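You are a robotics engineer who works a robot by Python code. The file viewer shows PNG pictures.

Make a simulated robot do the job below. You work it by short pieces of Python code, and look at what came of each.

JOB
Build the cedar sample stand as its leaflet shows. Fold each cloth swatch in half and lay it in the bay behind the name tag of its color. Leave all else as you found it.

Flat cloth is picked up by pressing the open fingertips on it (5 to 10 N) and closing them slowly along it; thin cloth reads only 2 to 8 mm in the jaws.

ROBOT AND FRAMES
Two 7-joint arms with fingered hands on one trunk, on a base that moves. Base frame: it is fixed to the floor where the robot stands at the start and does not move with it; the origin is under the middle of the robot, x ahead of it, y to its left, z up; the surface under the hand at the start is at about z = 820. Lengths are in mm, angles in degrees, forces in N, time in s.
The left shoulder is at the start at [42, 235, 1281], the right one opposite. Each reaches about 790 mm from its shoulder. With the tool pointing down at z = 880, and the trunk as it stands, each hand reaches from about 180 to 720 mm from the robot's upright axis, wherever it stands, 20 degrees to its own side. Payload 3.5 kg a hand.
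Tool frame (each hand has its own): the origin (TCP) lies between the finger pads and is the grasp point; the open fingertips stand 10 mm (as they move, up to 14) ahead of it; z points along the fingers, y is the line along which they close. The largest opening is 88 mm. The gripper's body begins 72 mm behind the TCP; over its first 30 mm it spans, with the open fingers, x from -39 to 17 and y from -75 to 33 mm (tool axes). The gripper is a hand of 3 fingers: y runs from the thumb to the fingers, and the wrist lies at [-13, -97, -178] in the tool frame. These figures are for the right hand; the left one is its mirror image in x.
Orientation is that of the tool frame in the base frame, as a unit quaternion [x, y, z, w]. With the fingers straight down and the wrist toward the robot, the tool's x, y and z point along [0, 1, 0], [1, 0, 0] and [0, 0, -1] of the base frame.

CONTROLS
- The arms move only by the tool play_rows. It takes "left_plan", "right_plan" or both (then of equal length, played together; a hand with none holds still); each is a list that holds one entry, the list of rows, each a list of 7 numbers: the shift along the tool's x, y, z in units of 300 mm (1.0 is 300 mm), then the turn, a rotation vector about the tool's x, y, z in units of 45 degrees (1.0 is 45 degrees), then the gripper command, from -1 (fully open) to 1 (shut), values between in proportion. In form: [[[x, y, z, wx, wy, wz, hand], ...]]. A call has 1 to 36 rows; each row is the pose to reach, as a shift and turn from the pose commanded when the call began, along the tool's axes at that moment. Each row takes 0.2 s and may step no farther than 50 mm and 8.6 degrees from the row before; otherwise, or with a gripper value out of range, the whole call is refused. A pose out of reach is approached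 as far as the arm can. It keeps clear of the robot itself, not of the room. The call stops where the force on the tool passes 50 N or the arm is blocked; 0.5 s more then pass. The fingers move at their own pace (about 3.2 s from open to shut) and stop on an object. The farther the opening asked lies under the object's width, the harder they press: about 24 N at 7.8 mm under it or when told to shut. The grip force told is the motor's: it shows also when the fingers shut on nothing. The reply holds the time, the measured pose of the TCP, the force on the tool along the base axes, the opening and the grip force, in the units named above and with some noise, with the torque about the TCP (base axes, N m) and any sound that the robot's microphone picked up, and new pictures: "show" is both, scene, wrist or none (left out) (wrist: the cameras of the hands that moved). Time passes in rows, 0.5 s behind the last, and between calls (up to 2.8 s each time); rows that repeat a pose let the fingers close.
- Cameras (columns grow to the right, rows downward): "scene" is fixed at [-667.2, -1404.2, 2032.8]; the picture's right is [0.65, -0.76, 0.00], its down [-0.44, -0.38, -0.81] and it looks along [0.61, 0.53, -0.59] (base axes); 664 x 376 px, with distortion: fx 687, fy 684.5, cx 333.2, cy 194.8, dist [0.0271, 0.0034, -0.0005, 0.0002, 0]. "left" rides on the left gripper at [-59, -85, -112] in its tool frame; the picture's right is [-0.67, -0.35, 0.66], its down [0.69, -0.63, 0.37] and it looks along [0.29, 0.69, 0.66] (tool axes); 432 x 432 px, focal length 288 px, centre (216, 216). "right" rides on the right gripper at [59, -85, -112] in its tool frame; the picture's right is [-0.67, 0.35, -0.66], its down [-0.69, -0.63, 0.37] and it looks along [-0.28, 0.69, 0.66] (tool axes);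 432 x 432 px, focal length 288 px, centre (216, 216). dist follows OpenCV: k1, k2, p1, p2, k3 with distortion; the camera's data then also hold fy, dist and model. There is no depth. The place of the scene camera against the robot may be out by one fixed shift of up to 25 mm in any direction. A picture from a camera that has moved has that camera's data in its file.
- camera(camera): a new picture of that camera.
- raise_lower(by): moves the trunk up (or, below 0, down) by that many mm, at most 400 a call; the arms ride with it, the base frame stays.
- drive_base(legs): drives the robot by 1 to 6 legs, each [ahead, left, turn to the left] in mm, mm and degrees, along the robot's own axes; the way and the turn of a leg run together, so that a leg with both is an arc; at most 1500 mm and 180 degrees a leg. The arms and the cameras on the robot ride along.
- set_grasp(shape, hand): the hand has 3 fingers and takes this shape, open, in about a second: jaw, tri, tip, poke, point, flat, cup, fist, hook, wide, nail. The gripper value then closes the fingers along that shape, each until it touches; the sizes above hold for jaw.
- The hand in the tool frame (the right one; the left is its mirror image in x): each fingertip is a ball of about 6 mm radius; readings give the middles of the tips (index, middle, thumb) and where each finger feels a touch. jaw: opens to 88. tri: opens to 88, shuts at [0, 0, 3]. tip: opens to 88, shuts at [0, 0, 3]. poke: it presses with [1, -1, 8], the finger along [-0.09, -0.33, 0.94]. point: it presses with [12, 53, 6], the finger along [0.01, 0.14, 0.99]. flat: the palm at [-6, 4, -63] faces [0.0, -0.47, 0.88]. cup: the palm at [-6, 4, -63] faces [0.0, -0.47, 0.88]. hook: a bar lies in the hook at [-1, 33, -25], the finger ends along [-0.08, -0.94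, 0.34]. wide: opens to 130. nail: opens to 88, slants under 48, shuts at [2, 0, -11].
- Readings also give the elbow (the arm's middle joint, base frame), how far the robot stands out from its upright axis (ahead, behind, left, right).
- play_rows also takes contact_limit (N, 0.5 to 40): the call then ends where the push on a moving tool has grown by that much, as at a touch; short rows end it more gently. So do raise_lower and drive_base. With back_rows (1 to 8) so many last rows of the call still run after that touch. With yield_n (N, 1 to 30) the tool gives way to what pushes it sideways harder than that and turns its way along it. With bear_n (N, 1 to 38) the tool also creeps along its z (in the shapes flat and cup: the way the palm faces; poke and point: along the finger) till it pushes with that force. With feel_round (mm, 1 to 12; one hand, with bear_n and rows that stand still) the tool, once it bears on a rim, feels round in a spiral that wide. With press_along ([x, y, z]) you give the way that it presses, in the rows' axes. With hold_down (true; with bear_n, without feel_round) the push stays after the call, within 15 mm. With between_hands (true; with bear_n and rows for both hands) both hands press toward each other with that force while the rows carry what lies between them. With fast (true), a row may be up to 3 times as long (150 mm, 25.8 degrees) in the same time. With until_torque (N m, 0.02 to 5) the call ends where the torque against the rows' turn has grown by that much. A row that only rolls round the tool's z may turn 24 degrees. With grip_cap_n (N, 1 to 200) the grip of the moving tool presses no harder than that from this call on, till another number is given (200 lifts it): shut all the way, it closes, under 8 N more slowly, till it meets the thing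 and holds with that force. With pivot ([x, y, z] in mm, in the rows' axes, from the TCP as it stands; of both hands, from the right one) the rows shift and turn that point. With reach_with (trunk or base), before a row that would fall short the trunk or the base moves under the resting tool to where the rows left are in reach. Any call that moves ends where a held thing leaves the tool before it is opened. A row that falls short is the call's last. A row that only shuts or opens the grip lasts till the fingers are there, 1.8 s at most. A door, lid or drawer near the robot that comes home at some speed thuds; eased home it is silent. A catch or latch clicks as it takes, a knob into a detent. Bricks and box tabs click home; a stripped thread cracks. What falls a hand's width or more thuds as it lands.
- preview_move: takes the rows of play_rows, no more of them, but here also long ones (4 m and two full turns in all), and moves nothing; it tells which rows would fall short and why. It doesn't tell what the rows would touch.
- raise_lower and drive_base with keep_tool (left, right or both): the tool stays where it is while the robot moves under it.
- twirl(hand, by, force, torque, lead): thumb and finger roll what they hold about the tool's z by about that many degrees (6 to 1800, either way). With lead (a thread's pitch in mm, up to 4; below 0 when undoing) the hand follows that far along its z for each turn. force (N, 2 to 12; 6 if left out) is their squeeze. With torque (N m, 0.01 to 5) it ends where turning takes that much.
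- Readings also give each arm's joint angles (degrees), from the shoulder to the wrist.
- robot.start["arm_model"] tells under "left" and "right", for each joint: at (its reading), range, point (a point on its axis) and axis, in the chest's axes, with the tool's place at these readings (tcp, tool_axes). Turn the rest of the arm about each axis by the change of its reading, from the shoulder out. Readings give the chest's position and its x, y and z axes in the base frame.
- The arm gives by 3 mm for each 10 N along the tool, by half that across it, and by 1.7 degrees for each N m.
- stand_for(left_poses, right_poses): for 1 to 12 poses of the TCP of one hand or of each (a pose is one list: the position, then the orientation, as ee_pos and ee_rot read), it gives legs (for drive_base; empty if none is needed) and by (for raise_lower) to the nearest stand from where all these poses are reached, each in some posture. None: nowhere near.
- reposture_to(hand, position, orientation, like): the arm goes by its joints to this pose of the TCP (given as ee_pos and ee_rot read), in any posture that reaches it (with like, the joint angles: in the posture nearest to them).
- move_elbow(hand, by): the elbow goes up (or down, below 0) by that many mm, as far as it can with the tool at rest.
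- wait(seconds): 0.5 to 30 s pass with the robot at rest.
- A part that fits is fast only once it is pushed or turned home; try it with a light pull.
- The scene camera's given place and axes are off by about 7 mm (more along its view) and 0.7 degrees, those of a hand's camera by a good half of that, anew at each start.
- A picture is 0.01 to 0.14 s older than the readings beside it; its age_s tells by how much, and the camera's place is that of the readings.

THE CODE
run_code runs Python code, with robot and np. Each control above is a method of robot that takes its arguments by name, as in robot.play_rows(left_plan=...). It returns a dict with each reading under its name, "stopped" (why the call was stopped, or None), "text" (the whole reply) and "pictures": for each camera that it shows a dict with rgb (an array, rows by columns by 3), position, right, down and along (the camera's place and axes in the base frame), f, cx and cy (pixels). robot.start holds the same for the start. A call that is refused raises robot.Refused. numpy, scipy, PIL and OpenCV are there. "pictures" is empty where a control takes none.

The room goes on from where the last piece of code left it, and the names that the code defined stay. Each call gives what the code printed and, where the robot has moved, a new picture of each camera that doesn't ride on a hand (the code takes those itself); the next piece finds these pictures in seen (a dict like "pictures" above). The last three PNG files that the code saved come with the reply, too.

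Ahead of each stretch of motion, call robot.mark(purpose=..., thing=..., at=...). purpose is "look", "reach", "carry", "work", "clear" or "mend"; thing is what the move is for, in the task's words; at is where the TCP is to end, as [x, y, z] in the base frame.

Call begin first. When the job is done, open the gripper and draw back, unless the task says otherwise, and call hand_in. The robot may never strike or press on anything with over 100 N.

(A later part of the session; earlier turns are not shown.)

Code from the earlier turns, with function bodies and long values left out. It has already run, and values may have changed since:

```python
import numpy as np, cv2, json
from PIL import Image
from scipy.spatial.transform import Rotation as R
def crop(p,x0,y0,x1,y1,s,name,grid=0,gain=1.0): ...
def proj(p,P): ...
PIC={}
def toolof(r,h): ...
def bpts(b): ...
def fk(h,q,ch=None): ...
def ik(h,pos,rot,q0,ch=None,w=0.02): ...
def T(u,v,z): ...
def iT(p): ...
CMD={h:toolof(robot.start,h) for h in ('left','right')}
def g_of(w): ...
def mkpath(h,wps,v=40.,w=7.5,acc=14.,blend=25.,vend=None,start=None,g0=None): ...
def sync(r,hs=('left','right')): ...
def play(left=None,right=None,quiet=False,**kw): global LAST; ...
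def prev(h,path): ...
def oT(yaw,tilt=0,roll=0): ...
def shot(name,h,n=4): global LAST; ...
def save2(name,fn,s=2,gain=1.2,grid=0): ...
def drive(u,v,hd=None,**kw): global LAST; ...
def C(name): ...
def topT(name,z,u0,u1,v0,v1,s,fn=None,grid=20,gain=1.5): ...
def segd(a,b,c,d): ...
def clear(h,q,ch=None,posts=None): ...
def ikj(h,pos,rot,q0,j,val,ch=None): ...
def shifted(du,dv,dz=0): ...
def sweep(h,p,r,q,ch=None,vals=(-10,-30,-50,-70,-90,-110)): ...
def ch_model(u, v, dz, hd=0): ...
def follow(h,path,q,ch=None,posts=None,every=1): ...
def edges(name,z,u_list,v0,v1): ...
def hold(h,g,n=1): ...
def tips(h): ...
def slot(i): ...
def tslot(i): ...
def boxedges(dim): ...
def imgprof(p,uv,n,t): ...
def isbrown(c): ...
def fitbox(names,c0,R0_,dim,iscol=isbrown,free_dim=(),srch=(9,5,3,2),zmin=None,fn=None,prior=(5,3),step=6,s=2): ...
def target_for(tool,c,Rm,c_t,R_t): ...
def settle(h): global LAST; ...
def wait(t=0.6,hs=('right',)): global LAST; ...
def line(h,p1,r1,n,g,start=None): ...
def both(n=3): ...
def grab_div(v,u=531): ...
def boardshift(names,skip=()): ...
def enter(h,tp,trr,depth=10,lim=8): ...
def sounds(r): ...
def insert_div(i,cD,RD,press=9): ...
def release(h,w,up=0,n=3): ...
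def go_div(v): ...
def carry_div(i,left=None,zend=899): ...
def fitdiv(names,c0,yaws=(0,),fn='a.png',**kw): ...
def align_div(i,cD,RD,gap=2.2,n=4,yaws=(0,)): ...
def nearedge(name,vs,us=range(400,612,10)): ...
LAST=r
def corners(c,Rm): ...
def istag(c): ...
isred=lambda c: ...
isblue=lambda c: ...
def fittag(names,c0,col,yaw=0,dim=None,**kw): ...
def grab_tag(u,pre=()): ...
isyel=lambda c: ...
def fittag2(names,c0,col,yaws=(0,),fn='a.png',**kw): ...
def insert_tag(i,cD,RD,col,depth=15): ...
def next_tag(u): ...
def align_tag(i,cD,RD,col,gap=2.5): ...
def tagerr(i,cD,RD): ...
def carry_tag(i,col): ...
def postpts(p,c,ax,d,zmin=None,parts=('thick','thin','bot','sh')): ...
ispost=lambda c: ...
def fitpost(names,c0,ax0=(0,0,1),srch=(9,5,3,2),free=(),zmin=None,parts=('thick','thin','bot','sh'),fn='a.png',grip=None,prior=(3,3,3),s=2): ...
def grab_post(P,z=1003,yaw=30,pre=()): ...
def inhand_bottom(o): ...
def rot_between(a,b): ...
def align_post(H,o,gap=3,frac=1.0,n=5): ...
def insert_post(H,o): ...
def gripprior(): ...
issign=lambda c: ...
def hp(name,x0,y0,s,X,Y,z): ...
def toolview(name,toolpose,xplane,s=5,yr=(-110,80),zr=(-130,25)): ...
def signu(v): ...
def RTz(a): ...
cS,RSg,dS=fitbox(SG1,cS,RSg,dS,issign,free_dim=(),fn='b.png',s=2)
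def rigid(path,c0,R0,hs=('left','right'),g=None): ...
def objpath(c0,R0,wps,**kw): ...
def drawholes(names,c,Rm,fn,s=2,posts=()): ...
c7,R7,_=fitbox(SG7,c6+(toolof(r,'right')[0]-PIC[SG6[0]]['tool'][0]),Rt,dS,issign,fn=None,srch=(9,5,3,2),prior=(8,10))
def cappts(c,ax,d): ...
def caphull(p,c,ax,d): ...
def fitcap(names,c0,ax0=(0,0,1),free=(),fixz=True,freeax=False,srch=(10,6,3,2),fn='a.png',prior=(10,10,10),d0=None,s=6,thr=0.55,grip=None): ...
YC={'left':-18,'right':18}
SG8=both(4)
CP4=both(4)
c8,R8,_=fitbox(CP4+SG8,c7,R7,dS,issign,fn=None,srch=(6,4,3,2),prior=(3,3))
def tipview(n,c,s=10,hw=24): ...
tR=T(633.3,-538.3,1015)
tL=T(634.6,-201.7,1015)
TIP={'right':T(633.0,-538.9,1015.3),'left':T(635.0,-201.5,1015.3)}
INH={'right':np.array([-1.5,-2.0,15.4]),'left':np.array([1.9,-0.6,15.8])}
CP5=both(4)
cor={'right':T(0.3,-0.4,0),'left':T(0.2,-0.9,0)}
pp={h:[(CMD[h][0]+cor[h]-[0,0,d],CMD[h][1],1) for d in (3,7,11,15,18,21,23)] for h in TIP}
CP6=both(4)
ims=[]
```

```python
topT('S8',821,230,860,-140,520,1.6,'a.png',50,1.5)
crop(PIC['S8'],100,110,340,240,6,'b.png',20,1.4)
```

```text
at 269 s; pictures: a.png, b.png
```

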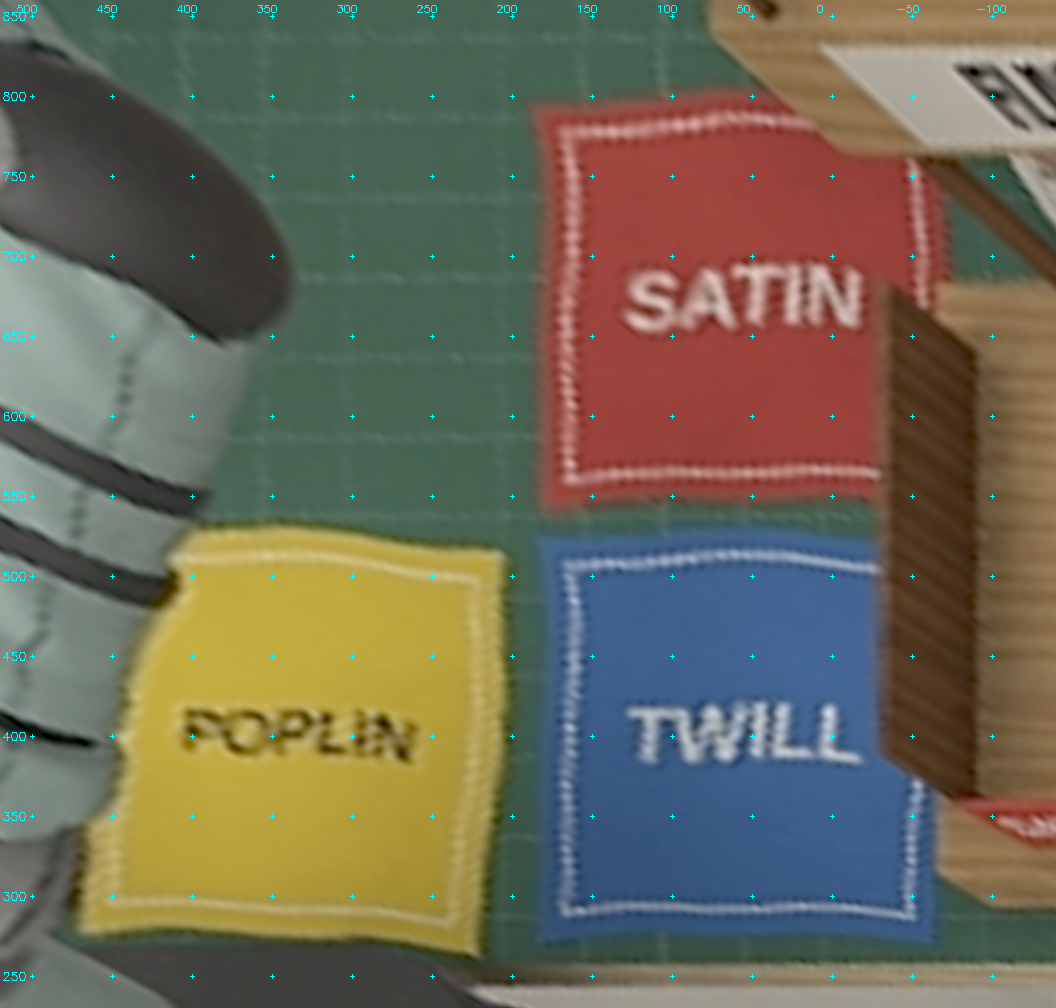

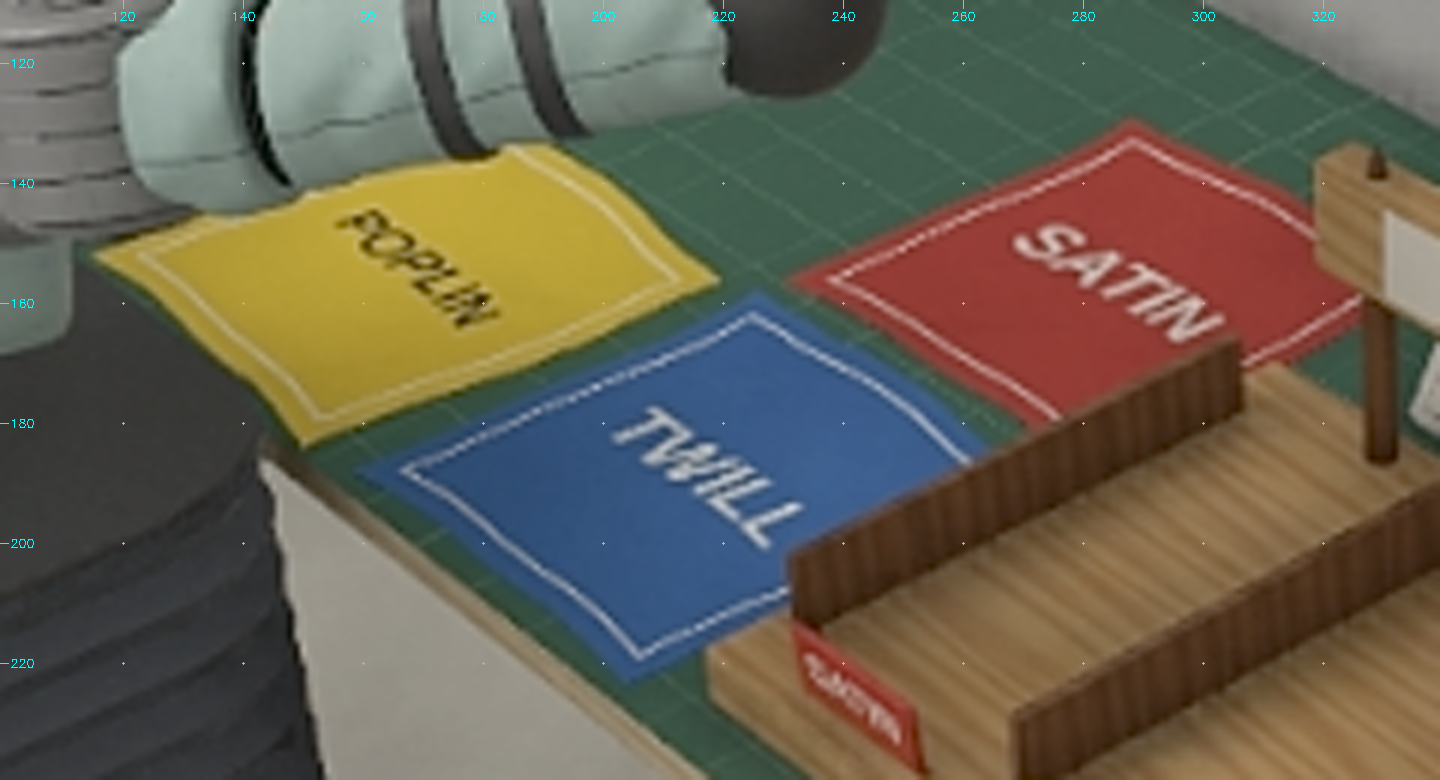

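```python
a=topT('R71',821,600,830,-90,210,3,None,50,1.5); b=topT('R80',821,600,830,-90,210,3,None,50,1.5)
Image.fromarray(np.hstack([a,b])).save('a.png')
# which pictures see the cloths?
for nm,pt in (('red',T(672,60,821)),('blue',T(396,60,821)),('yel',T(400,340,821))):
    l=[]
    for n in PIC:
        if PIC[n]['cam']=='scene': continue
        p=C(n); d=(pt-p['position'])@p['along']
        if d>30:
            uv=proj(p,pt)
            if (uv>0).all() and (uv<432).all(): l.append((n,int(d),uv.astype(int).tolist()))
    print(nm,l)
```

```text
red [('L0', 464, [289, 269]), ('R1', 671, [237, 229]), ('L1', 673, [187, 256]), ('R2', 945, [267, 138]), ('R3', 858, [302, 115]), ('R4', 819, [315, 103]), ('R5', 771, [341, 86]), ('R6', 398, [308, 279]), ('L6', 324, [198, 423]), ('R7', 383, [324, 283]), ('L7', 324, [197, 423]), ('R8', 386, [319, 280]), ('L8', 324, [197, 423]), ('R9', 379, [327, 277]), ('L9', 324, [197, 423]), ('R10', 374, [332, 276]), ('L10', 324, [197, 424]), ('R11', 372, [335, 275]), ('L11', 324, [197, 424]), ('R12', 862, [315, 101]), ('R13', 506, [328, 204]), ('R14', 509, [319, 201]), ('R15', 506, [324, 205]), ('R16', 494, [333, 203]), ('R17', 494, [333, 202]), ('R18', 496, [332, 203]), ('R19', 624, [332, 158]), ('R20', 618, [331, 149]), ('R21', 618, [331, 149]), ('R22', 615, [354, 196]), ('R23', 630, [326, 160]), ('R24', 630, [325, 160]), ('R25', 630, [325, 161]), ('R26', 616, [325, 138]), ('R27', 616, [325, 138]), ('R28', 602, [335, 135]), ('R29', 737, [338, 124]), ('R30', 721, [352, 124]), ('R31', 726, [350, 129]), ('R32', 726, [351, 128]), ('R33', 726, [351, 129]), ('R34', 730, [326, 105]), ('R35', 725, [331, 107]), ('R36', 729, [339, 118]), ('R37', 732, [354, 143]), ('R38', 731, [337, 118]), ('R39', 731, [337, 118]), ('R40', 750, [321, 122]), ('R41',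 751, [321, 122]), ('R42', 749, [317, 116]), ('R43', 750, [315, 118]), ('R44', 757, [321, 129]), ('R45', 732, [334, 118]), ('R62', 346, [29, 98]), ('L62', 390, [216, 280]), ('R63', 340, [18, 103]), ('L63', 390, [216, 280]), ('R64', 326, [25, 87]), ('L64', 390, [216, 280]), ('R65', 322, [25, 86]), ('L65', 391, [216, 280]), ('L66', 391, [216, 281]), ('L67', 390, [216, 281]), ('L68', 391, [216, 281]), ('L69', 391, [216, 280]), ('L70', 396, [225, 430]), ('R71', 256, [115, 325]), ('R74', 279, [109, 328]), ('R82', 370, [132, 347])]
blue [('R1', 612, [158, 133]), ('L1', 572, [279, 177]), ('R2', 865, [211, 68]), ('R3', 777, [243, 35]), ('R4', 740, [254, 17]), ('R6', 320, [166, 123]), ('L6', 245, [407, 266]), ('R7', 309, [183, 117]), ('L7', 245, [407, 266]), ('R8', 307, [178, 115]), ('L8', 245, [407, 266]), ('R9', 299, [184, 107]), ('L9', 245, [407, 267]), ('R10', 293, [188, 104]), ('L10', 245, [407, 268]), ('R11', 290, [190, 101]), ('L11', 245, [407, 268]), ('R12', 785, [258, 20]), ('R13', 426, [227, 73]), ('R14', 421, [217, 69]), ('R15', 425, [222, 73]), ('R16', 413, [231, 66]), ('R17', 414, [231, 66]), ('R18', 415, [230, 67]), ('R19', 542, [253, 48]), ('R20', 531, [250, 38]), ('R21', 531, [250, 38]), ('R22', 567, [286, 83]), ('R23', 543, [251, 48]), ('R24', 543, [250, 48]), ('R25', 543, [250, 48]), ('R26', 510, [248, 19]), ('R27', 511, [248, 19]), ('R28', 497, [258, 12]), ('R29', 655, [274, 29]), ('R30', 652, [284, 30]), ('R31', 656, [284, 35]), ('R32', 656, [284, 35]), ('R33', 656, [284, 35]), ('R34', 637, [255, 11]), ('R35', 634, [262, 11]), ('R36', 647, [272, 23]), ('R37', 671, [292, 49]), ('R38', 648, [269, 23]), ('R39', 648, [269, 23]), ('R40', 661, [255, 29]), ('R41', 661, [255, 29]), ('R42', 654, [250, 23]), ('R43', 651, [251, 22]), ('R44', 666, [259, 34]), ('R45', 646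, [268, 23]), ('L46', 329, [227, 361]), ('L47', 329, [227, 360]), ('L48', 329, [227, 360]), ('L49', 329, [227, 360]), ('L50', 329, [227, 360]), ('L51', 329, [227, 360]), ('L52', 329, [227, 360]), ('L53', 329, [226, 360]), ('L54', 329, [226, 360]), ('L55', 329, [226, 360]), ('L56', 329, [226, 360]), ('L57', 329, [227, 360]), ('L58', 329, [226, 360]), ('L59', 328, [227, 360]), ('L60', 328, [227, 360]), ('L61', 328, [227, 360])]
yel [('R1', 813, [215, 100]), ('L1', 387, [363, 305]), ('R2', 1059, [239, 48]), ('R3', 970, [267, 19]), ('R4', 935, [278, 5]), ('R6', 515, [242, 62]), ('R7', 508, [256, 62]), ('R8', 507, [250, 59]), ('R9', 497, [254, 52]), ('R10', 492, [257, 50]), ('R11', 489, [259, 47]), ('R12', 980, [279, 8]), ('R13', 622, [270, 38]), ('R14', 621, [259, 35]), ('R15', 625, [264, 40]), ('R16', 616, [271, 37]), ('R17', 616, [271, 37]), ('R18', 618, [270, 38]), ('R19', 741, [282, 26]), ('R20', 725, [278, 15]), ('R21', 725, [278, 15]), ('R22', 773, [316, 68]), ('R23', 743, [279, 27]), ('R24', 743, [279, 27]), ('R25', 743, [279, 28]), ('R29', 850, [295, 13]), ('R30', 844, [305, 14]), ('R31', 851, [306, 19]), ('R32', 851, [306, 19]), ('R33', 851, [306, 19]), ('R36', 841, [292, 7]), ('R37', 872, [313, 36]), ('R38', 842, [290, 6]), ('R39', 842, [290, 6]), ('R40', 861, [274, 14]), ('R41', 861, [274, 13]), ('R42', 853, [269, 7]), ('R43', 850, [269, 6]), ('R44', 869, [278, 20]), ('R45', 846, [286, 9])]
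at 269 s; pictures: a.png
```

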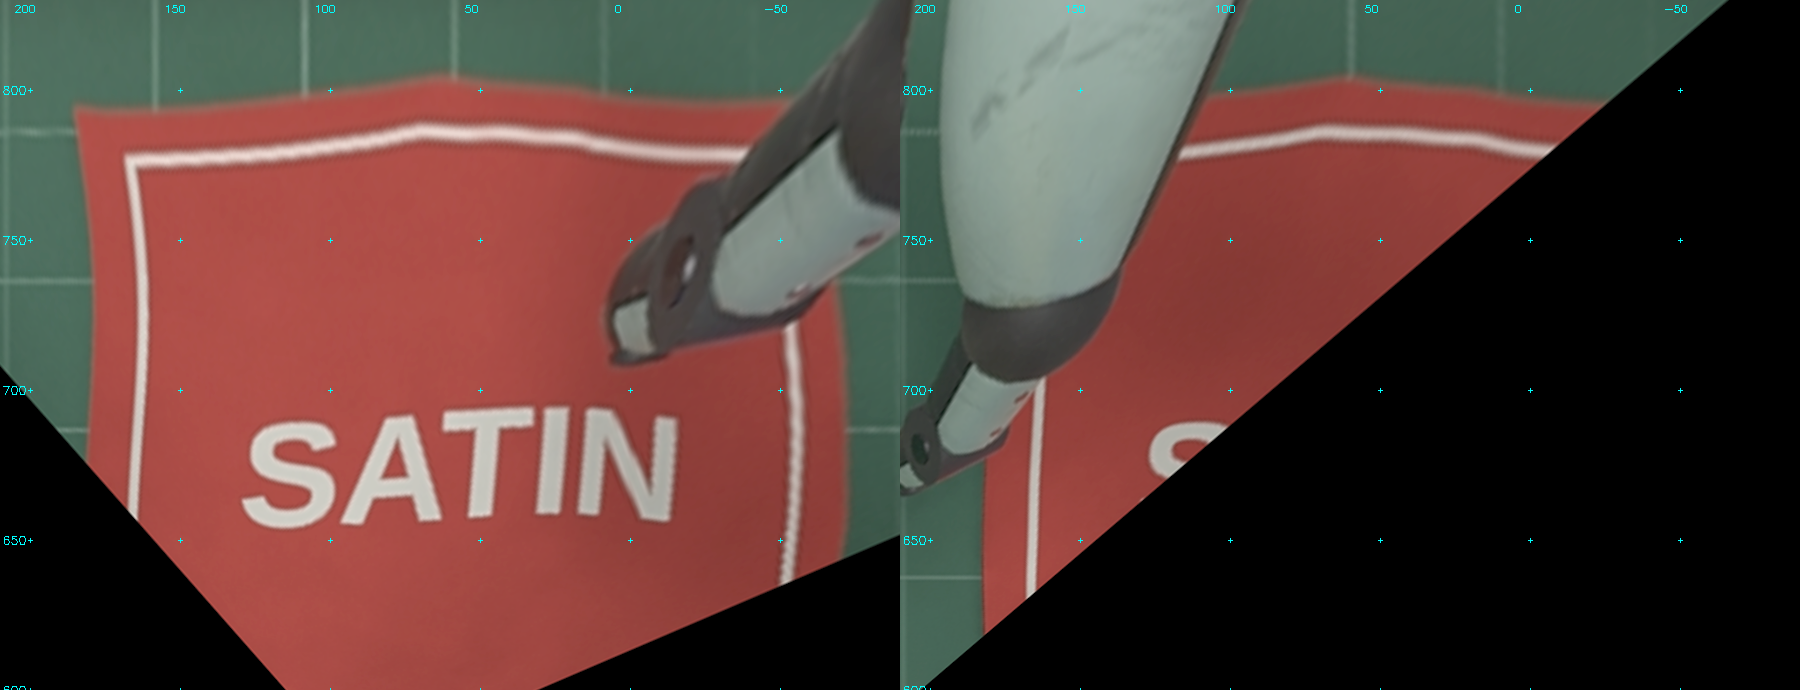

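```python
def oC(h,yaw=90,lean=0,roll=0):
    """cloth pinch orientation: lean>0 puts the wrist toward -v... about u; roll>0 puts the wrist toward the robot"""
    base=oT(yaw if h=='right' else -yaw,0)
    return R.from_rotvec(T(0,-np.radians(roll),0))*R.from_rotvec(T(np.radians(lean),0,0))*base
print(iT(oC('left',90,20,0).apply([0,0,-1])),iT(oC('left',90,0,20).apply([0,0,-1])))
qs={'left':np.array([70,50,-55,100,120,-60,10.]),'right':np.array([70,50,-55,100,120,-60,10.])}
def tryik(lbl,ch,L):
    print(lbl)
    for h,p,rr in L:
        q,e=ik(h,p,rr,qs[h],ch); pts=fk(h,q,ch)[2]
        print('   ',h,np.round(iT(p)),np.round(q),round(e,1),'elb',np.round(iT(pts[3])),'wr',np.round(iT(pts[5])),'d',round(np.linalg.norm(pts[5]-pts[1])))
for dz in (-130,-240,-320):
    for v in (60,0):
        tryik(f'red dz{dz} v{v}',ch_model(53,v,dz),[('left',T(772,60,830),oC('left',90)),('left',T(772,60,830),oC('left',80,0,8)),('right',T(572,60,830),oC('right',90)),('left',T(772,60,930),oC('left',90))])
```

```text
[ 0.  -0.3  0.9] [-0.3 -0.   0.9]
red dz-130 v60
    left [772.  60. 830.] [ 89.  10. -76.  11. 145. -66. -66.] 64.5 elb [ 422.  231. 1076.] wr [ 695.  169. 1015.] d 590
    left [772.  60. 830.] [ 88.   9. -73.  11. 137. -57. -64.] 37.3 elb [ 420.  228. 1072.] wr [ 692.  164. 1007.] d 590
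    right [572.  60. 830.] [ 71.  34. -62.  79. 111. -68. -23.] 0.0 elb [ 402. -258. 1029.] wr [ 585.  -37. 1008.] d 491
    left [772.  60. 930.] [ 97.  12. -74.  11. 147. -77. -57.] 54.3 elb [ 429.  231. 1125.] wr [ 709.  170. 1107.] d 590
red dz-130 v0
    left [772.  60. 830.] [ 88.  15. -74.  11. 145. -72. -68.] 57.0 elb [ 427.  198. 1077.] wr [ 705.  162. 1015.] d 590
    left [772.  60. 830.] [ 87.  14. -70.  11. 139. -63. -67.] 29.1 elb [ 425.  197. 1072.] wr [ 703.  159. 1007.] d 590
    right [572.  60. 830.] [ 75.  25. -64.  71. 109. -66. -20.] 0.0 elb [ 414. -267. 1032.] wr [ 585.  -37. 1008.] d 510
    left [772.  60. 930.] [ 96.  17. -72.  11. 148. -83. -59.] 47.0 elb [ 433.  198. 1126.] wr [ 718.  163. 1108.] d 590
red dz-240 v60
    left [772.  60. 830.] [104.  14. -69.  11. 145. -85. -52.] 31.6 elb [ 460.  229. 1018.] wr [ 741.  165. 1007.] d 590
    left [772.  60. 830.] [103.  13. -55.  12. 125. -78. -49.] 2.9 elb [ 460.  226. 1016.] wr [ 739.  158. 1005.] d 590
    right [572.  60. 830.] [ 85.  44. -58.  94. 117. -76.  -6.] 0.0 elb [ 442. -284.  972.] wr [ 585.  -37. 1008.] d 442
    left [772.  60. 930.] [113.  17. -69.  11. 149. -93. -44.] 34.4 elb [ 459.  229. 1068.] wr [ 737.  167. 1102.] d 590
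red dz-240 v0
    left [772.  60. 830.] [102.  19. -66.  11. 145. -91. -54.] 24.2 elb [ 465.  197. 1018.] wr [ 750.  161. 1008.] d 590
    left [772.  60. 830.] [ 96.  25. -52.  29. 122. -81. -43.] 0.1 elb [467. 237. 999.] wr [ 743.  158. 1006.] d 583
    right [572.  60. 830.] [ 89.  34. -61.  88. 114. -74.  -2.] 0.0 elb [ 457. -292.  975.] wr [ 585.  -37. 1008.] d 463
    left [772.  60. 930.] [ 111.   22.  -65.   11.  149. -100.  -45.] 27.3 elb [ 463.  197. 1069.] wr [ 746.  162. 1104.] d 590
red dz-320 v60
    left [772.  60. 830.] [115.  17. -62.  11. 143. -97. -42.] 17.7 elb [482. 227. 977.] wr [ 760.  162. 1006.] d 590
    left [772.  60. 830.] [107.  26. -53.  37. 122. -84. -27.] 0.1 elb [491. 285. 953.] wr [ 743.  158. 1006.] d 574
    right [572.  60. 830.] [ 97.  49. -55.  99. 126. -83.   4.] 0.0 elb [ 467. -289.  935.] wr [ 585.  -37. 1008.] d 424
    left [772.  60. 930.] [ 124.   20.  -66.   11.  152. -103.  -35.] 30.0 elb [ 473.  229. 1027.] wr [ 744.  167. 1099.] d 590
red dz-320 v0
    left [772.  60. 830.] [ 113.   22.  -56.   11.  142. -104.  -43.] 10.3 elb [487. 196. 977.] wr [ 770.  159. 1007.] d 590
    left [772.  60. 830.] [103.  35. -51.  46. 124. -87. -27.] 0.0 elb [488. 276. 945.] wr [ 743.  158. 1006.] d 563
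    right [572.  60. 830.] [101.  39. -58.  93. 122. -81.   7.] 0.0 elb [ 484. -297.  940.] wr [ 585.  -37. 1008.] d 446
    left [772.  60. 930.] [ 123.   25.  -62.   11.  151. -110.  -35.] 23.0 elb [ 478.  197. 1028.] wr [ 753.  162. 1102.] d 590
at 269 s; pictures: none, as the robot has not moved
```

```python
for dz,ub in ((-130,0),(-130,-40),(-200,-40)):
    tryik(f'blue dz{dz} u{ub}',ch_model(ub,58,dz),[('left',T(498,58,830),oC('left')),('right',T(302,58,830),oC('right')),('left',T(498,58,1005),oC('left')),('right',T(302,58,1005),oC('right')),('left',T(498,18,900),oC('left',90,30)),('right',T(302,18,900),oC('right',90,30)),('left',T(498,98,900),oC('left',90,-30)),('right',T(302,98,900),oC('right',90,-30))])
a=[topT(n,821,250,550,-100,220,2,None,50,1.5) for n in ('L46','R6','L6')]
Image.fromarray(np.hstack(a)).save('a.png')
a=[topT(n,821,520,820,-100,220,2,None,50,1.5) for n in ('L62','R6','R82')]
Image.fromarray(np.hstack(a)).save('b.png')
a=[topT(n,821,250,550,180,500,2,None,50,1.5) for n in ('L1','R6','S0')]
Image.fromarray(np.hstack(a)).save('c.png')
```

```text
blue dz-130 u0
    left [498.  58. 830.] [ 70.  35. -63.  85. 108. -67. -18.] 0.0 elb [ 345.  389. 1028.] wr [ 511.  155. 1008.] d 472
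    right [302.  58. 830.] [ 56.  43. -66. 129.  78. -70.  21.] 0.0 elb [ 297. -325.  988.] wr [ 315.  -39. 1008.] d 303
    left [ 498.   58. 1005.] [ 87.  42. -58.  91. 125. -81.  -4.] 0.0 elb [ 365.  396. 1127.] wr [ 511.  155. 1183.] d 454
    right [ 302.   58. 1005.] [ 86.  52. -59. 136. 109. -72.  33.] 0.0 elb [ 345. -322. 1144.] wr [ 315.  -39. 1183.] d 274
    left [498.  18. 900.] [ 95.  20. -76.  70. 119. -95.   7.] 0.0 elb [ 382.  269. 1124.] wr [ 511.   13. 1103.] d 515
    right [302.  18. 900.] [ 33.  60. -44. 136. 102. -41. -25.] 0.0 elb [ 195. -415.  986.] wr [ 315. -155. 1006.] d 275
    left [498.  98. 900.] [ 51.  41. -37.  90. 129. -66. -42.] 0.0 elb [285. 446. 973.] wr [ 511.  271. 1006.] d 455
    right [302.  98. 900.] [100.  25. -84. 115. 111. -86.  46.] 0.0 elb [ 383. -171. 1157.] wr [ 315.  103. 1103.] d 365
blue dz-130 u-40
    left [498.  58. 830.] [ 72.  31. -61.  72. 113. -70. -26.] 0.0 elb [ 314.  363. 1030.] wr [ 511.  155. 1008.] d 509
    right [302.  58. 830.] [ 60.  44. -66. 122.  84. -66.  13.] 0.0 elb [ 268. -322. 1004.] wr [ 315.  -39. 1008.] d 335
    left [ 498.   58. 1005.] [ 88.  38. -57.  78. 128. -85. -10.] 0.0 elb [ 332.  373. 1126.] wr [ 511.  155. 1183.] d 492
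    right [ 302.   58. 1005.] [ 86.  52. -59. 128. 112. -72.  24.] 0.0 elb [ 304. -323. 1140.] wr [ 315.  -39. 1183.] d 309
    left [498.  18. 900.] [ 95.  14. -73.  54. 119. -98.  -2.] 0.0 elb [ 338.  242. 1118.] wr [ 511.   13. 1103.] d 549
    right [302.  18. 900.] [ 36.  56. -41. 128. 110. -47. -29.] 0.0 elb [ 170. -401.  978.] wr [ 315. -155. 1006.] d 311
    left [498.  98. 900.] [ 56.  37. -37.  78. 133. -72. -46.] 0.0 elb [267. 421. 981.] wr [ 511.  271. 1006.] d 492
    right [302.  98. 900.] [ 99.  27. -83. 108. 113. -87.  38.] 0.0 elb [ 343. -179. 1151.] wr [ 315.  103. 1103.] d 392
blue dz-200 u-40
    left [498.  58. 830.] [ 80.  38. -59.  84. 116. -75. -14.] 0.0 elb [339. 385. 992.] wr [ 511.  155. 1008.] d 476
    right [302.  58. 830.] [ 72.  48. -62. 131.  92. -72.  25.] 0.0 elb [ 308. -324.  975.] wr [ 315.  -39. 1008.] d 296
    left [ 498.   58. 1005.] [ 99.  42. -55.  81. 135. -90.  -2.] 0.0 elb [ 351.  376. 1093.] wr [ 511.  155. 1183.] d 484
    right [ 302.   58. 1005.] [100.  56. -54. 128. 125. -76.  29.] 0.0 elb [ 322. -319. 1120.] wr [ 315.  -39. 1183.] d 308
    left [498.  18. 900.] [ 106.   21.  -73.   63.  128. -104.    7.] 0.0 elb [ 361.  258. 1090.] wr [ 511.   13. 1103.] d 530
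    right [302.  18. 900.] [ 45.  62. -35. 137. 110. -47. -13.] 0.0 elb [ 206. -414.  944.] wr [ 315. -155. 1006.] d 268
    left [498.  98. 900.] [ 63.  44. -35.  89. 133. -71. -34.] 0.0 elb [292. 444. 938.] wr [ 511.  271. 1006.] d 458
    right [302.  98. 900.] [112.  31. -79. 112. 125. -90.  41.] 0.0 elb [ 357. -179. 1137.] wr [ 315.  103. 1103.] d 375
at 269 s; pictures: a.png, b.png, c.png
```

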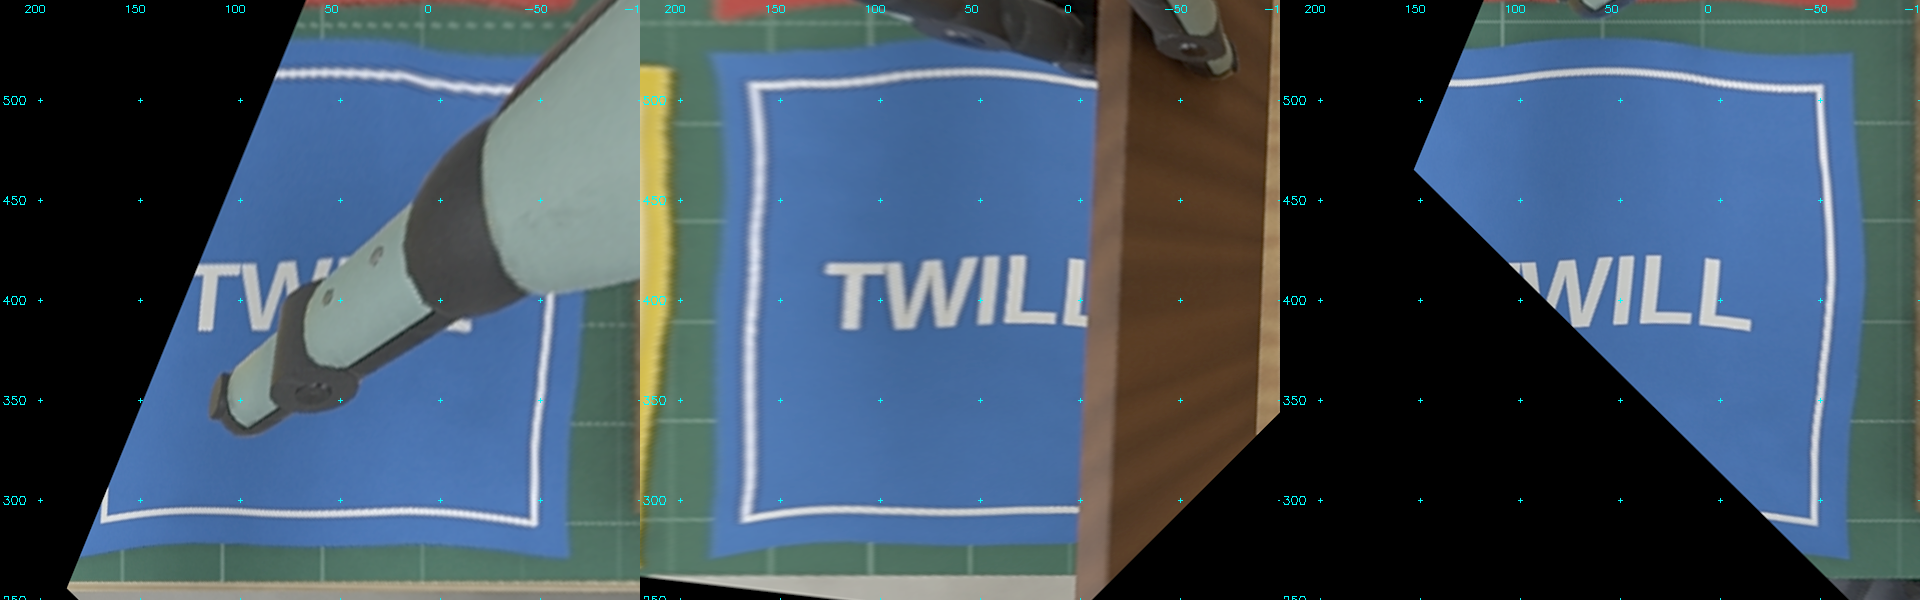

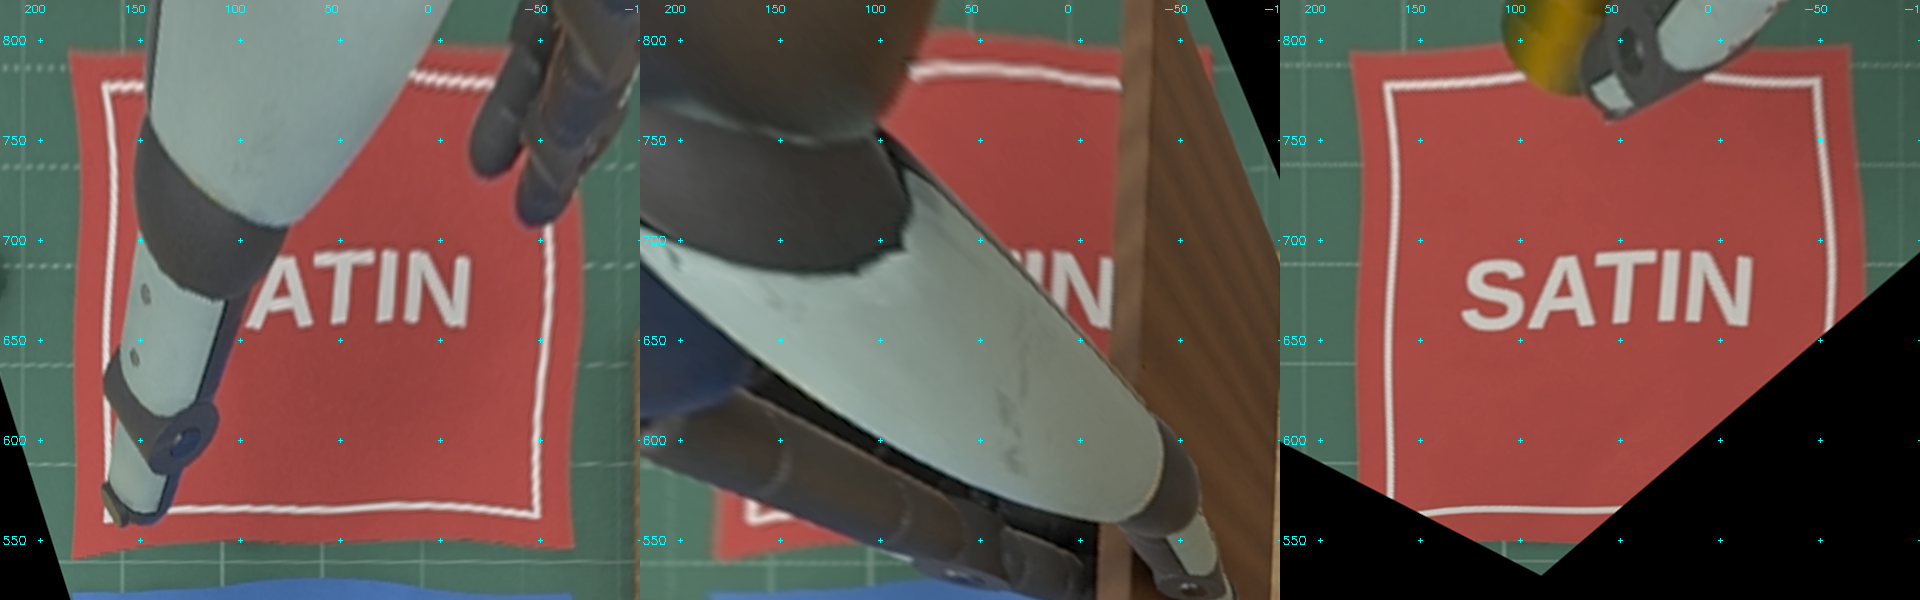

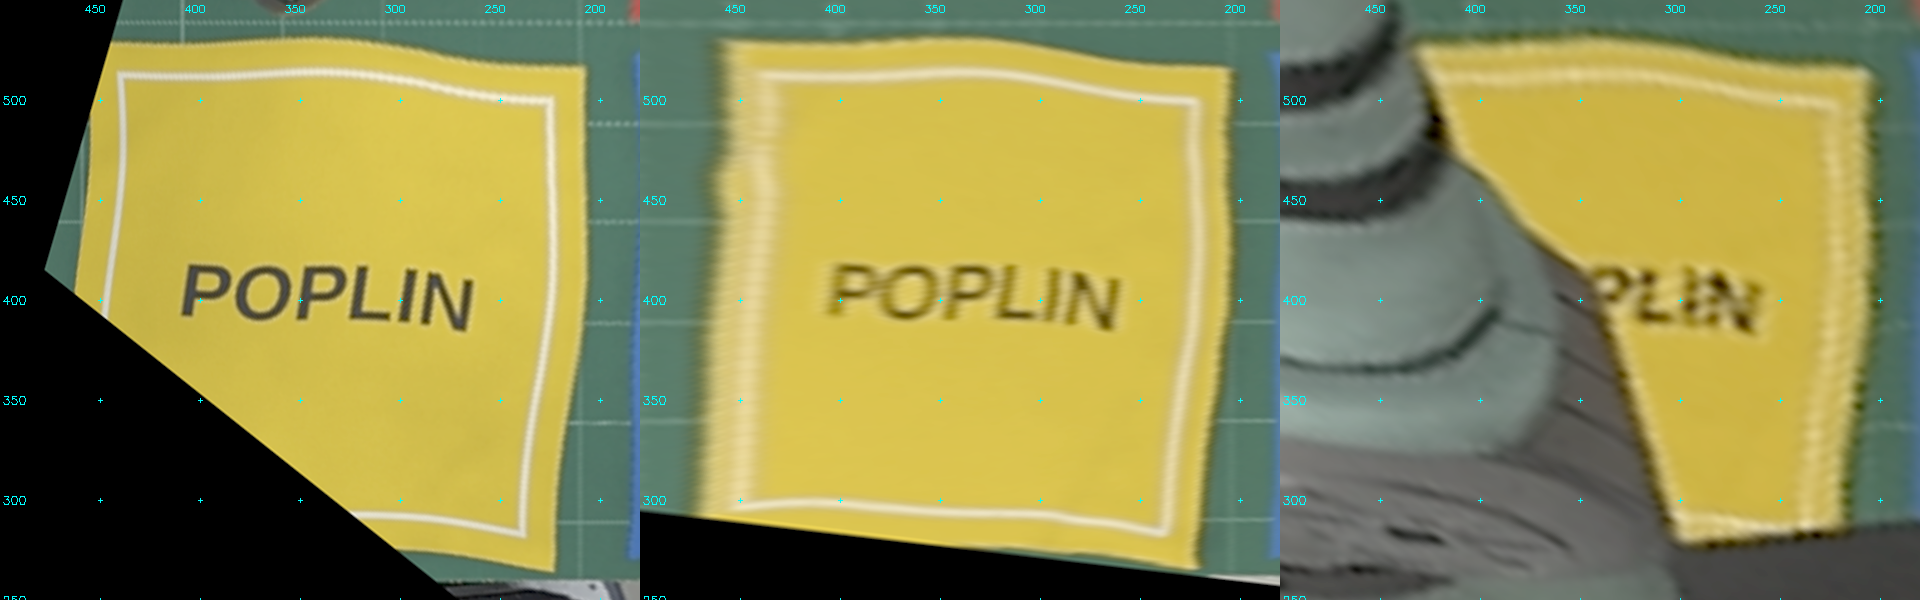

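```python
robot.mark(purpose='clear',thing='brass caps',at=T(386,-393,1060).tolist())
r=play(**{h:[(CMD[h][0]+[0,0,1.2],CMD[h][1],g_of(44))]*3 for h in YC},quiet=True)
print(r['left_gripper_width'],r['right_gripper_width'])
sync(LAST)
g60=g_of(60)
pp={}
pp['left']=mkpath('left',[(CMD['left'][0]+[0,0,42],CMD['left'][1],g_of(48)),(T(575,-393,1062),oC('left'),g60)],v=36,acc=12,blend=15)
pp['right']=mkpath('right',[(CMD['right'][0]+[0,0,42],CMD['right'][1],g_of(48)),(T(385,-393,1062),oC('right'),g60)],v=36,acc=12,blend=15)
for h in pp: print(h,[np.round(iT(x[0])).tolist() for x in pp[h]]); prev(h,pp[h])
```

```text
40.5 40.5
left [[634.0, -204.0, 1042.0], [634.0, -204.0, 1064.0], [630.0, -218.0, 1071.0], [624.0, -238.0, 1070.0], [617.0, -257.0, 1069.0], [611.0, -277.0, 1068.0], [605.0, -296.0, 1067.0], [599.0, -316.0, 1066.0], [593.0, -336.0, 1065.0], [587.0, -355.0, 1064.0], [581.0, -374.0, 1063.0], [577.0, -387.0, 1062.0], [575.0, -393.0, 1062.0]]
left 13 every row is in reach
left fingertips at the last pose, as now bent (base frame): [[525.0, -476.0, 1059.0], [539.0, -479.0, 1059.0], [536.0, -421.0, 1060.0]]
right [[634.0, -536.0, 1042.0], [633.0, -536.0, 1064.0], [614.0, -525.0, 1071.0], [589.0, -510.0, 1070.0], [563.0, -496.0, 1069.0], [537.0, -481.0, 1068.0], [512.0, -466.0, 1067.0], [486.0, -451.0, 1066.0], [460.0, -436.0, 1065.0], [435.0, -422.0, 1064.0], [410.0, -408.0, 1063.0], [393.0, -398.0, 1062.0], [385.0, -393.0, 1062.0]]
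right 13 every row is in reach
right fingertips at the last pose, as now bent (base frame): [[341.0, -403.0, 1059.0], [356.0, -404.0, 1059.0], [341.0, -459.0, 1060.0]]
at 270 s; pictures: scene
```

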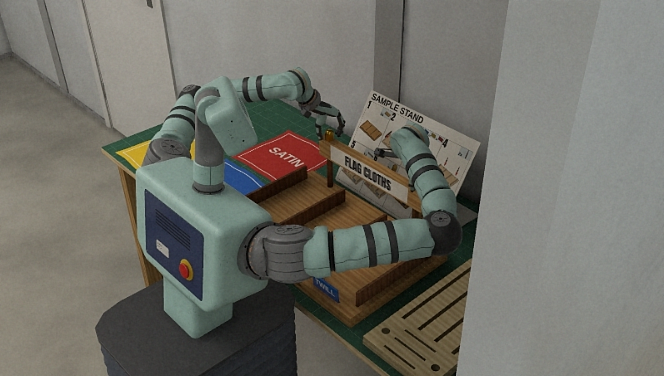

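```python
r=play(**pp)
K0=both(3); save2(K0[1],'a.png'); shot('S9','scene',6); crop(PIC['S9'],290,110,470,260,5,'b.png',0,1.4)
robot.mark(purpose='reach',thing='blue swatch',at=T(308,59,830).tolist())
r=drive(-20,48)
```

```text
t 273.1 stopped: None
  left T [ 576.5 -393.6 1062.1] yaw -89.76 zax [-0.004  0.002 -1.   ] F [-0.   2.3 -0.6] Tq [-0.18  0.02 -0.11] w 60.8 gf 0.1 q [ 89.  38. -46.  82. 130. -98.   2.]
  right T [ 385.5 -393.6 1062.8] yaw 90.02 zax [-0.     0.002 -1.   ] F [-0.6 -0.5 -0.6] Tq [-0.11  0.21  0.07] w 60.8 gf 0.0 q [ 90.  50. -49. 128. 123. -83.  33.]
   left joints allow a turn about the tool's z of [40.0, -160.0]
   right joints allow a turn about the tool's z of [150.0, -60.0]
t 276.0 stopped: None
  left T [ 502.9   46.3 1062.1] yaw -89.76 zax [-0.004  0.002 -1.   ] F [-0.8  2.9  1.1] Tq [-0.21 -0.09  0.02] w 60.8 gf 0.0 q [ 89.  38. -46.  82. 130. -98.   2.]
  right T [ 312.1   46.2 1062.7] yaw 90.01 zax [-0.002  0.004 -1.   ] F [-0.4 -2.  -1.7] Tq [0.21 0.02 0.  ] w 60.8 gf 0.0 q [ 90.  50. -49. 128. 123. -83.  32.]
robot T [-22.1  46.7   0. ] -6.0 chest [   3.9   43.4 1128.2] [0.981, -0.0989, -0.167]
at 276 s; pictures: scene, a.png, b.png
```

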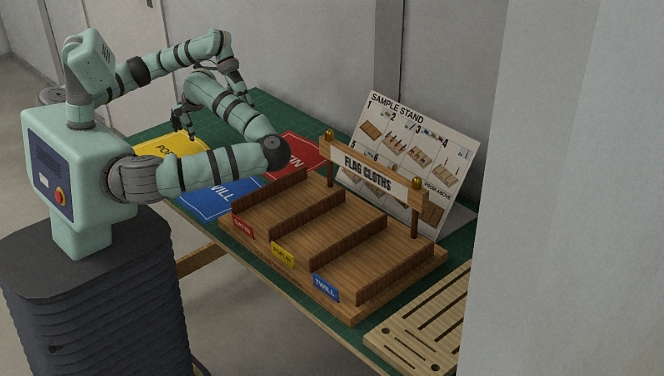

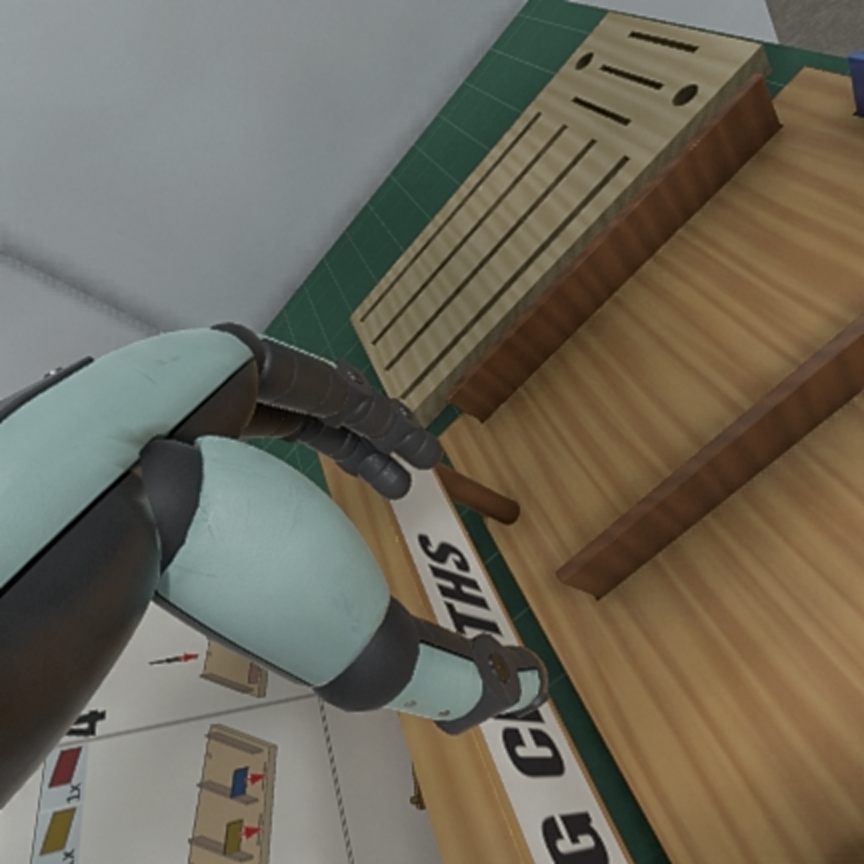

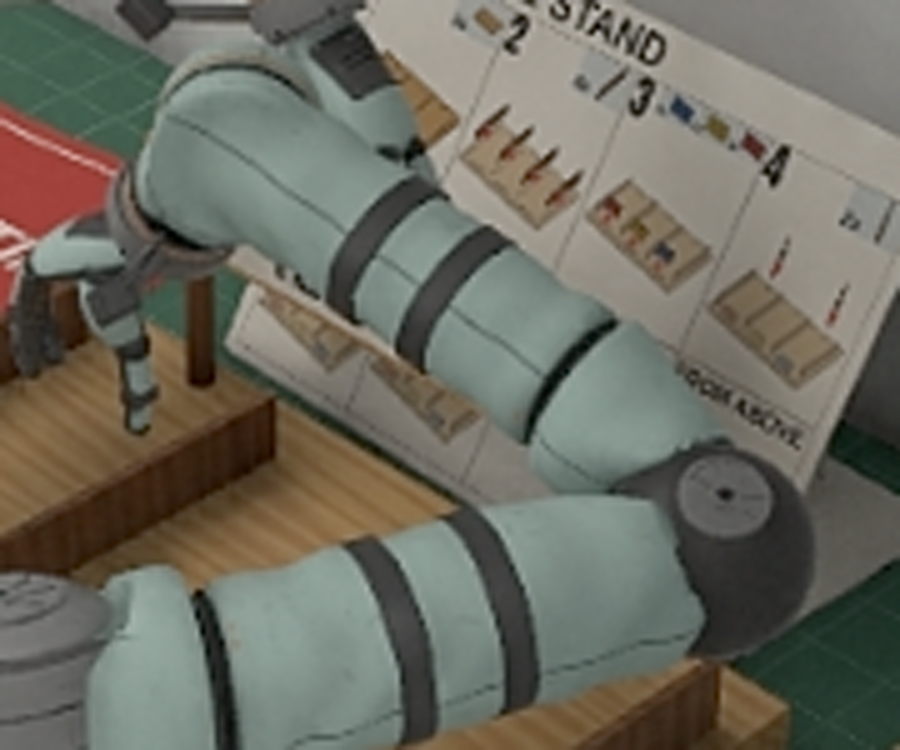

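```python
sync(LAST)
PB={'left':T(499,58.5,833),'right':T(304,59,833)}
pp={h:mkpath(h,[(PB[h]+[0,0,40],oC(h),g60),(PB[h],oC(h),g60)],v=42,acc=11) for h in PB}
for h in pp: print(h,[np.round(iT(x[0])).tolist() for x in pp[h]])
r=play(**pp)
robot.mark(purpose='work',thing='blue swatch',at=T(304,59,829).tolist())
r=play(left=hold('left',g60,4),right=hold('right',g60,4),bear_n=7,grip_cap_n=200)
tips('left'); tips('right')
K1=both(3); save2(K1[0],'a.png'); save2(K1[1],'b.png')
```

```text
left [[503.0, 47.0, 1052.0], [502.0, 48.0, 1033.0], [502.0, 50.0, 1004.0], [501.0, 52.0, 967.0], [500.0, 55.0, 928.0], [499.0, 57.0, 891.0], [499.0, 58.0, 862.0], [499.0, 58.0, 843.0], [499.0, 58.0, 833.0]]
right [[312.0, 47.0, 1053.0], [311.0, 48.0, 1034.0], [310.0, 50.0, 1005.0], [308.0, 53.0, 967.0], [306.0, 55.0, 928.0], [305.0, 58.0, 891.0], [304.0, 59.0, 862.0], [304.0, 59.0, 843.0], [304.0, 59.0, 833.0]]
t 278.3 stopped: None
  left T [498.9  60.4 833.1] yaw -89.76 zax [-0.004  0.002 -1.   ] F [0.7 1.3 0.3] Tq [-0.03  0.04 -0.12] w 60.8 gf 0.0 q [ 63.  31. -48.  82. 106. -81. -18.]
  right T [304.2  59.9 832.9] yaw 89.90 zax [ 0.004 -0.004 -1.   ] F [ 0.1 -1.3  0.2] Tq [-0.02 -0.    0.12] w 60.8 gf 0.0 q [ 58.  40. -64. 126.  82. -73.  21.]
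   left joints allow a turn about the tool's z of [80.0, -140.0]
   right joints allow a turn about the tool's z of [100.0, -260.0]
t 279.6 stopped: None
  left T [498.7  59.6 829.9] yaw -89.76 zax [ 0.    -0.004 -1.   ] F [0.7 2.2 8.2] Tq [-0.21  0.18 -0.19] w 60.8 gf 0.0 q [ 63.  31. -48.  81. 106. -80. -18.]
  right T [304.4  60.3 830. ] yaw 90.02 zax [ 0.006  0.002 -1.   ] F [-0.8 -1.9  2.6] Tq [ 0.37 -0.21  0.01] w 58.9 gf 0.1 q [ 58.  40. -64. 125.  81. -72.  20.]
   left_mean force [1.27, 2.05, 4.78]
   right_mean force [-0.5, -1.48, 2.78]
   left joints allow a turn about the tool's z of [80.0, -140.0]
   right joints allow a turn about the tool's z of [90.0, -260.0]
left tips [[-4.7, 36.1, 4.5], [10.3, 34.0, 2.3], [0.4, -35.3, 3.3]] []
right tips [[5.3, 36.4, 3.4], [-9.5, 36.1, 3.6], [0.3, -34.9, 3.5]] []
at 280 s; pictures: scene, a.png, b.png
```

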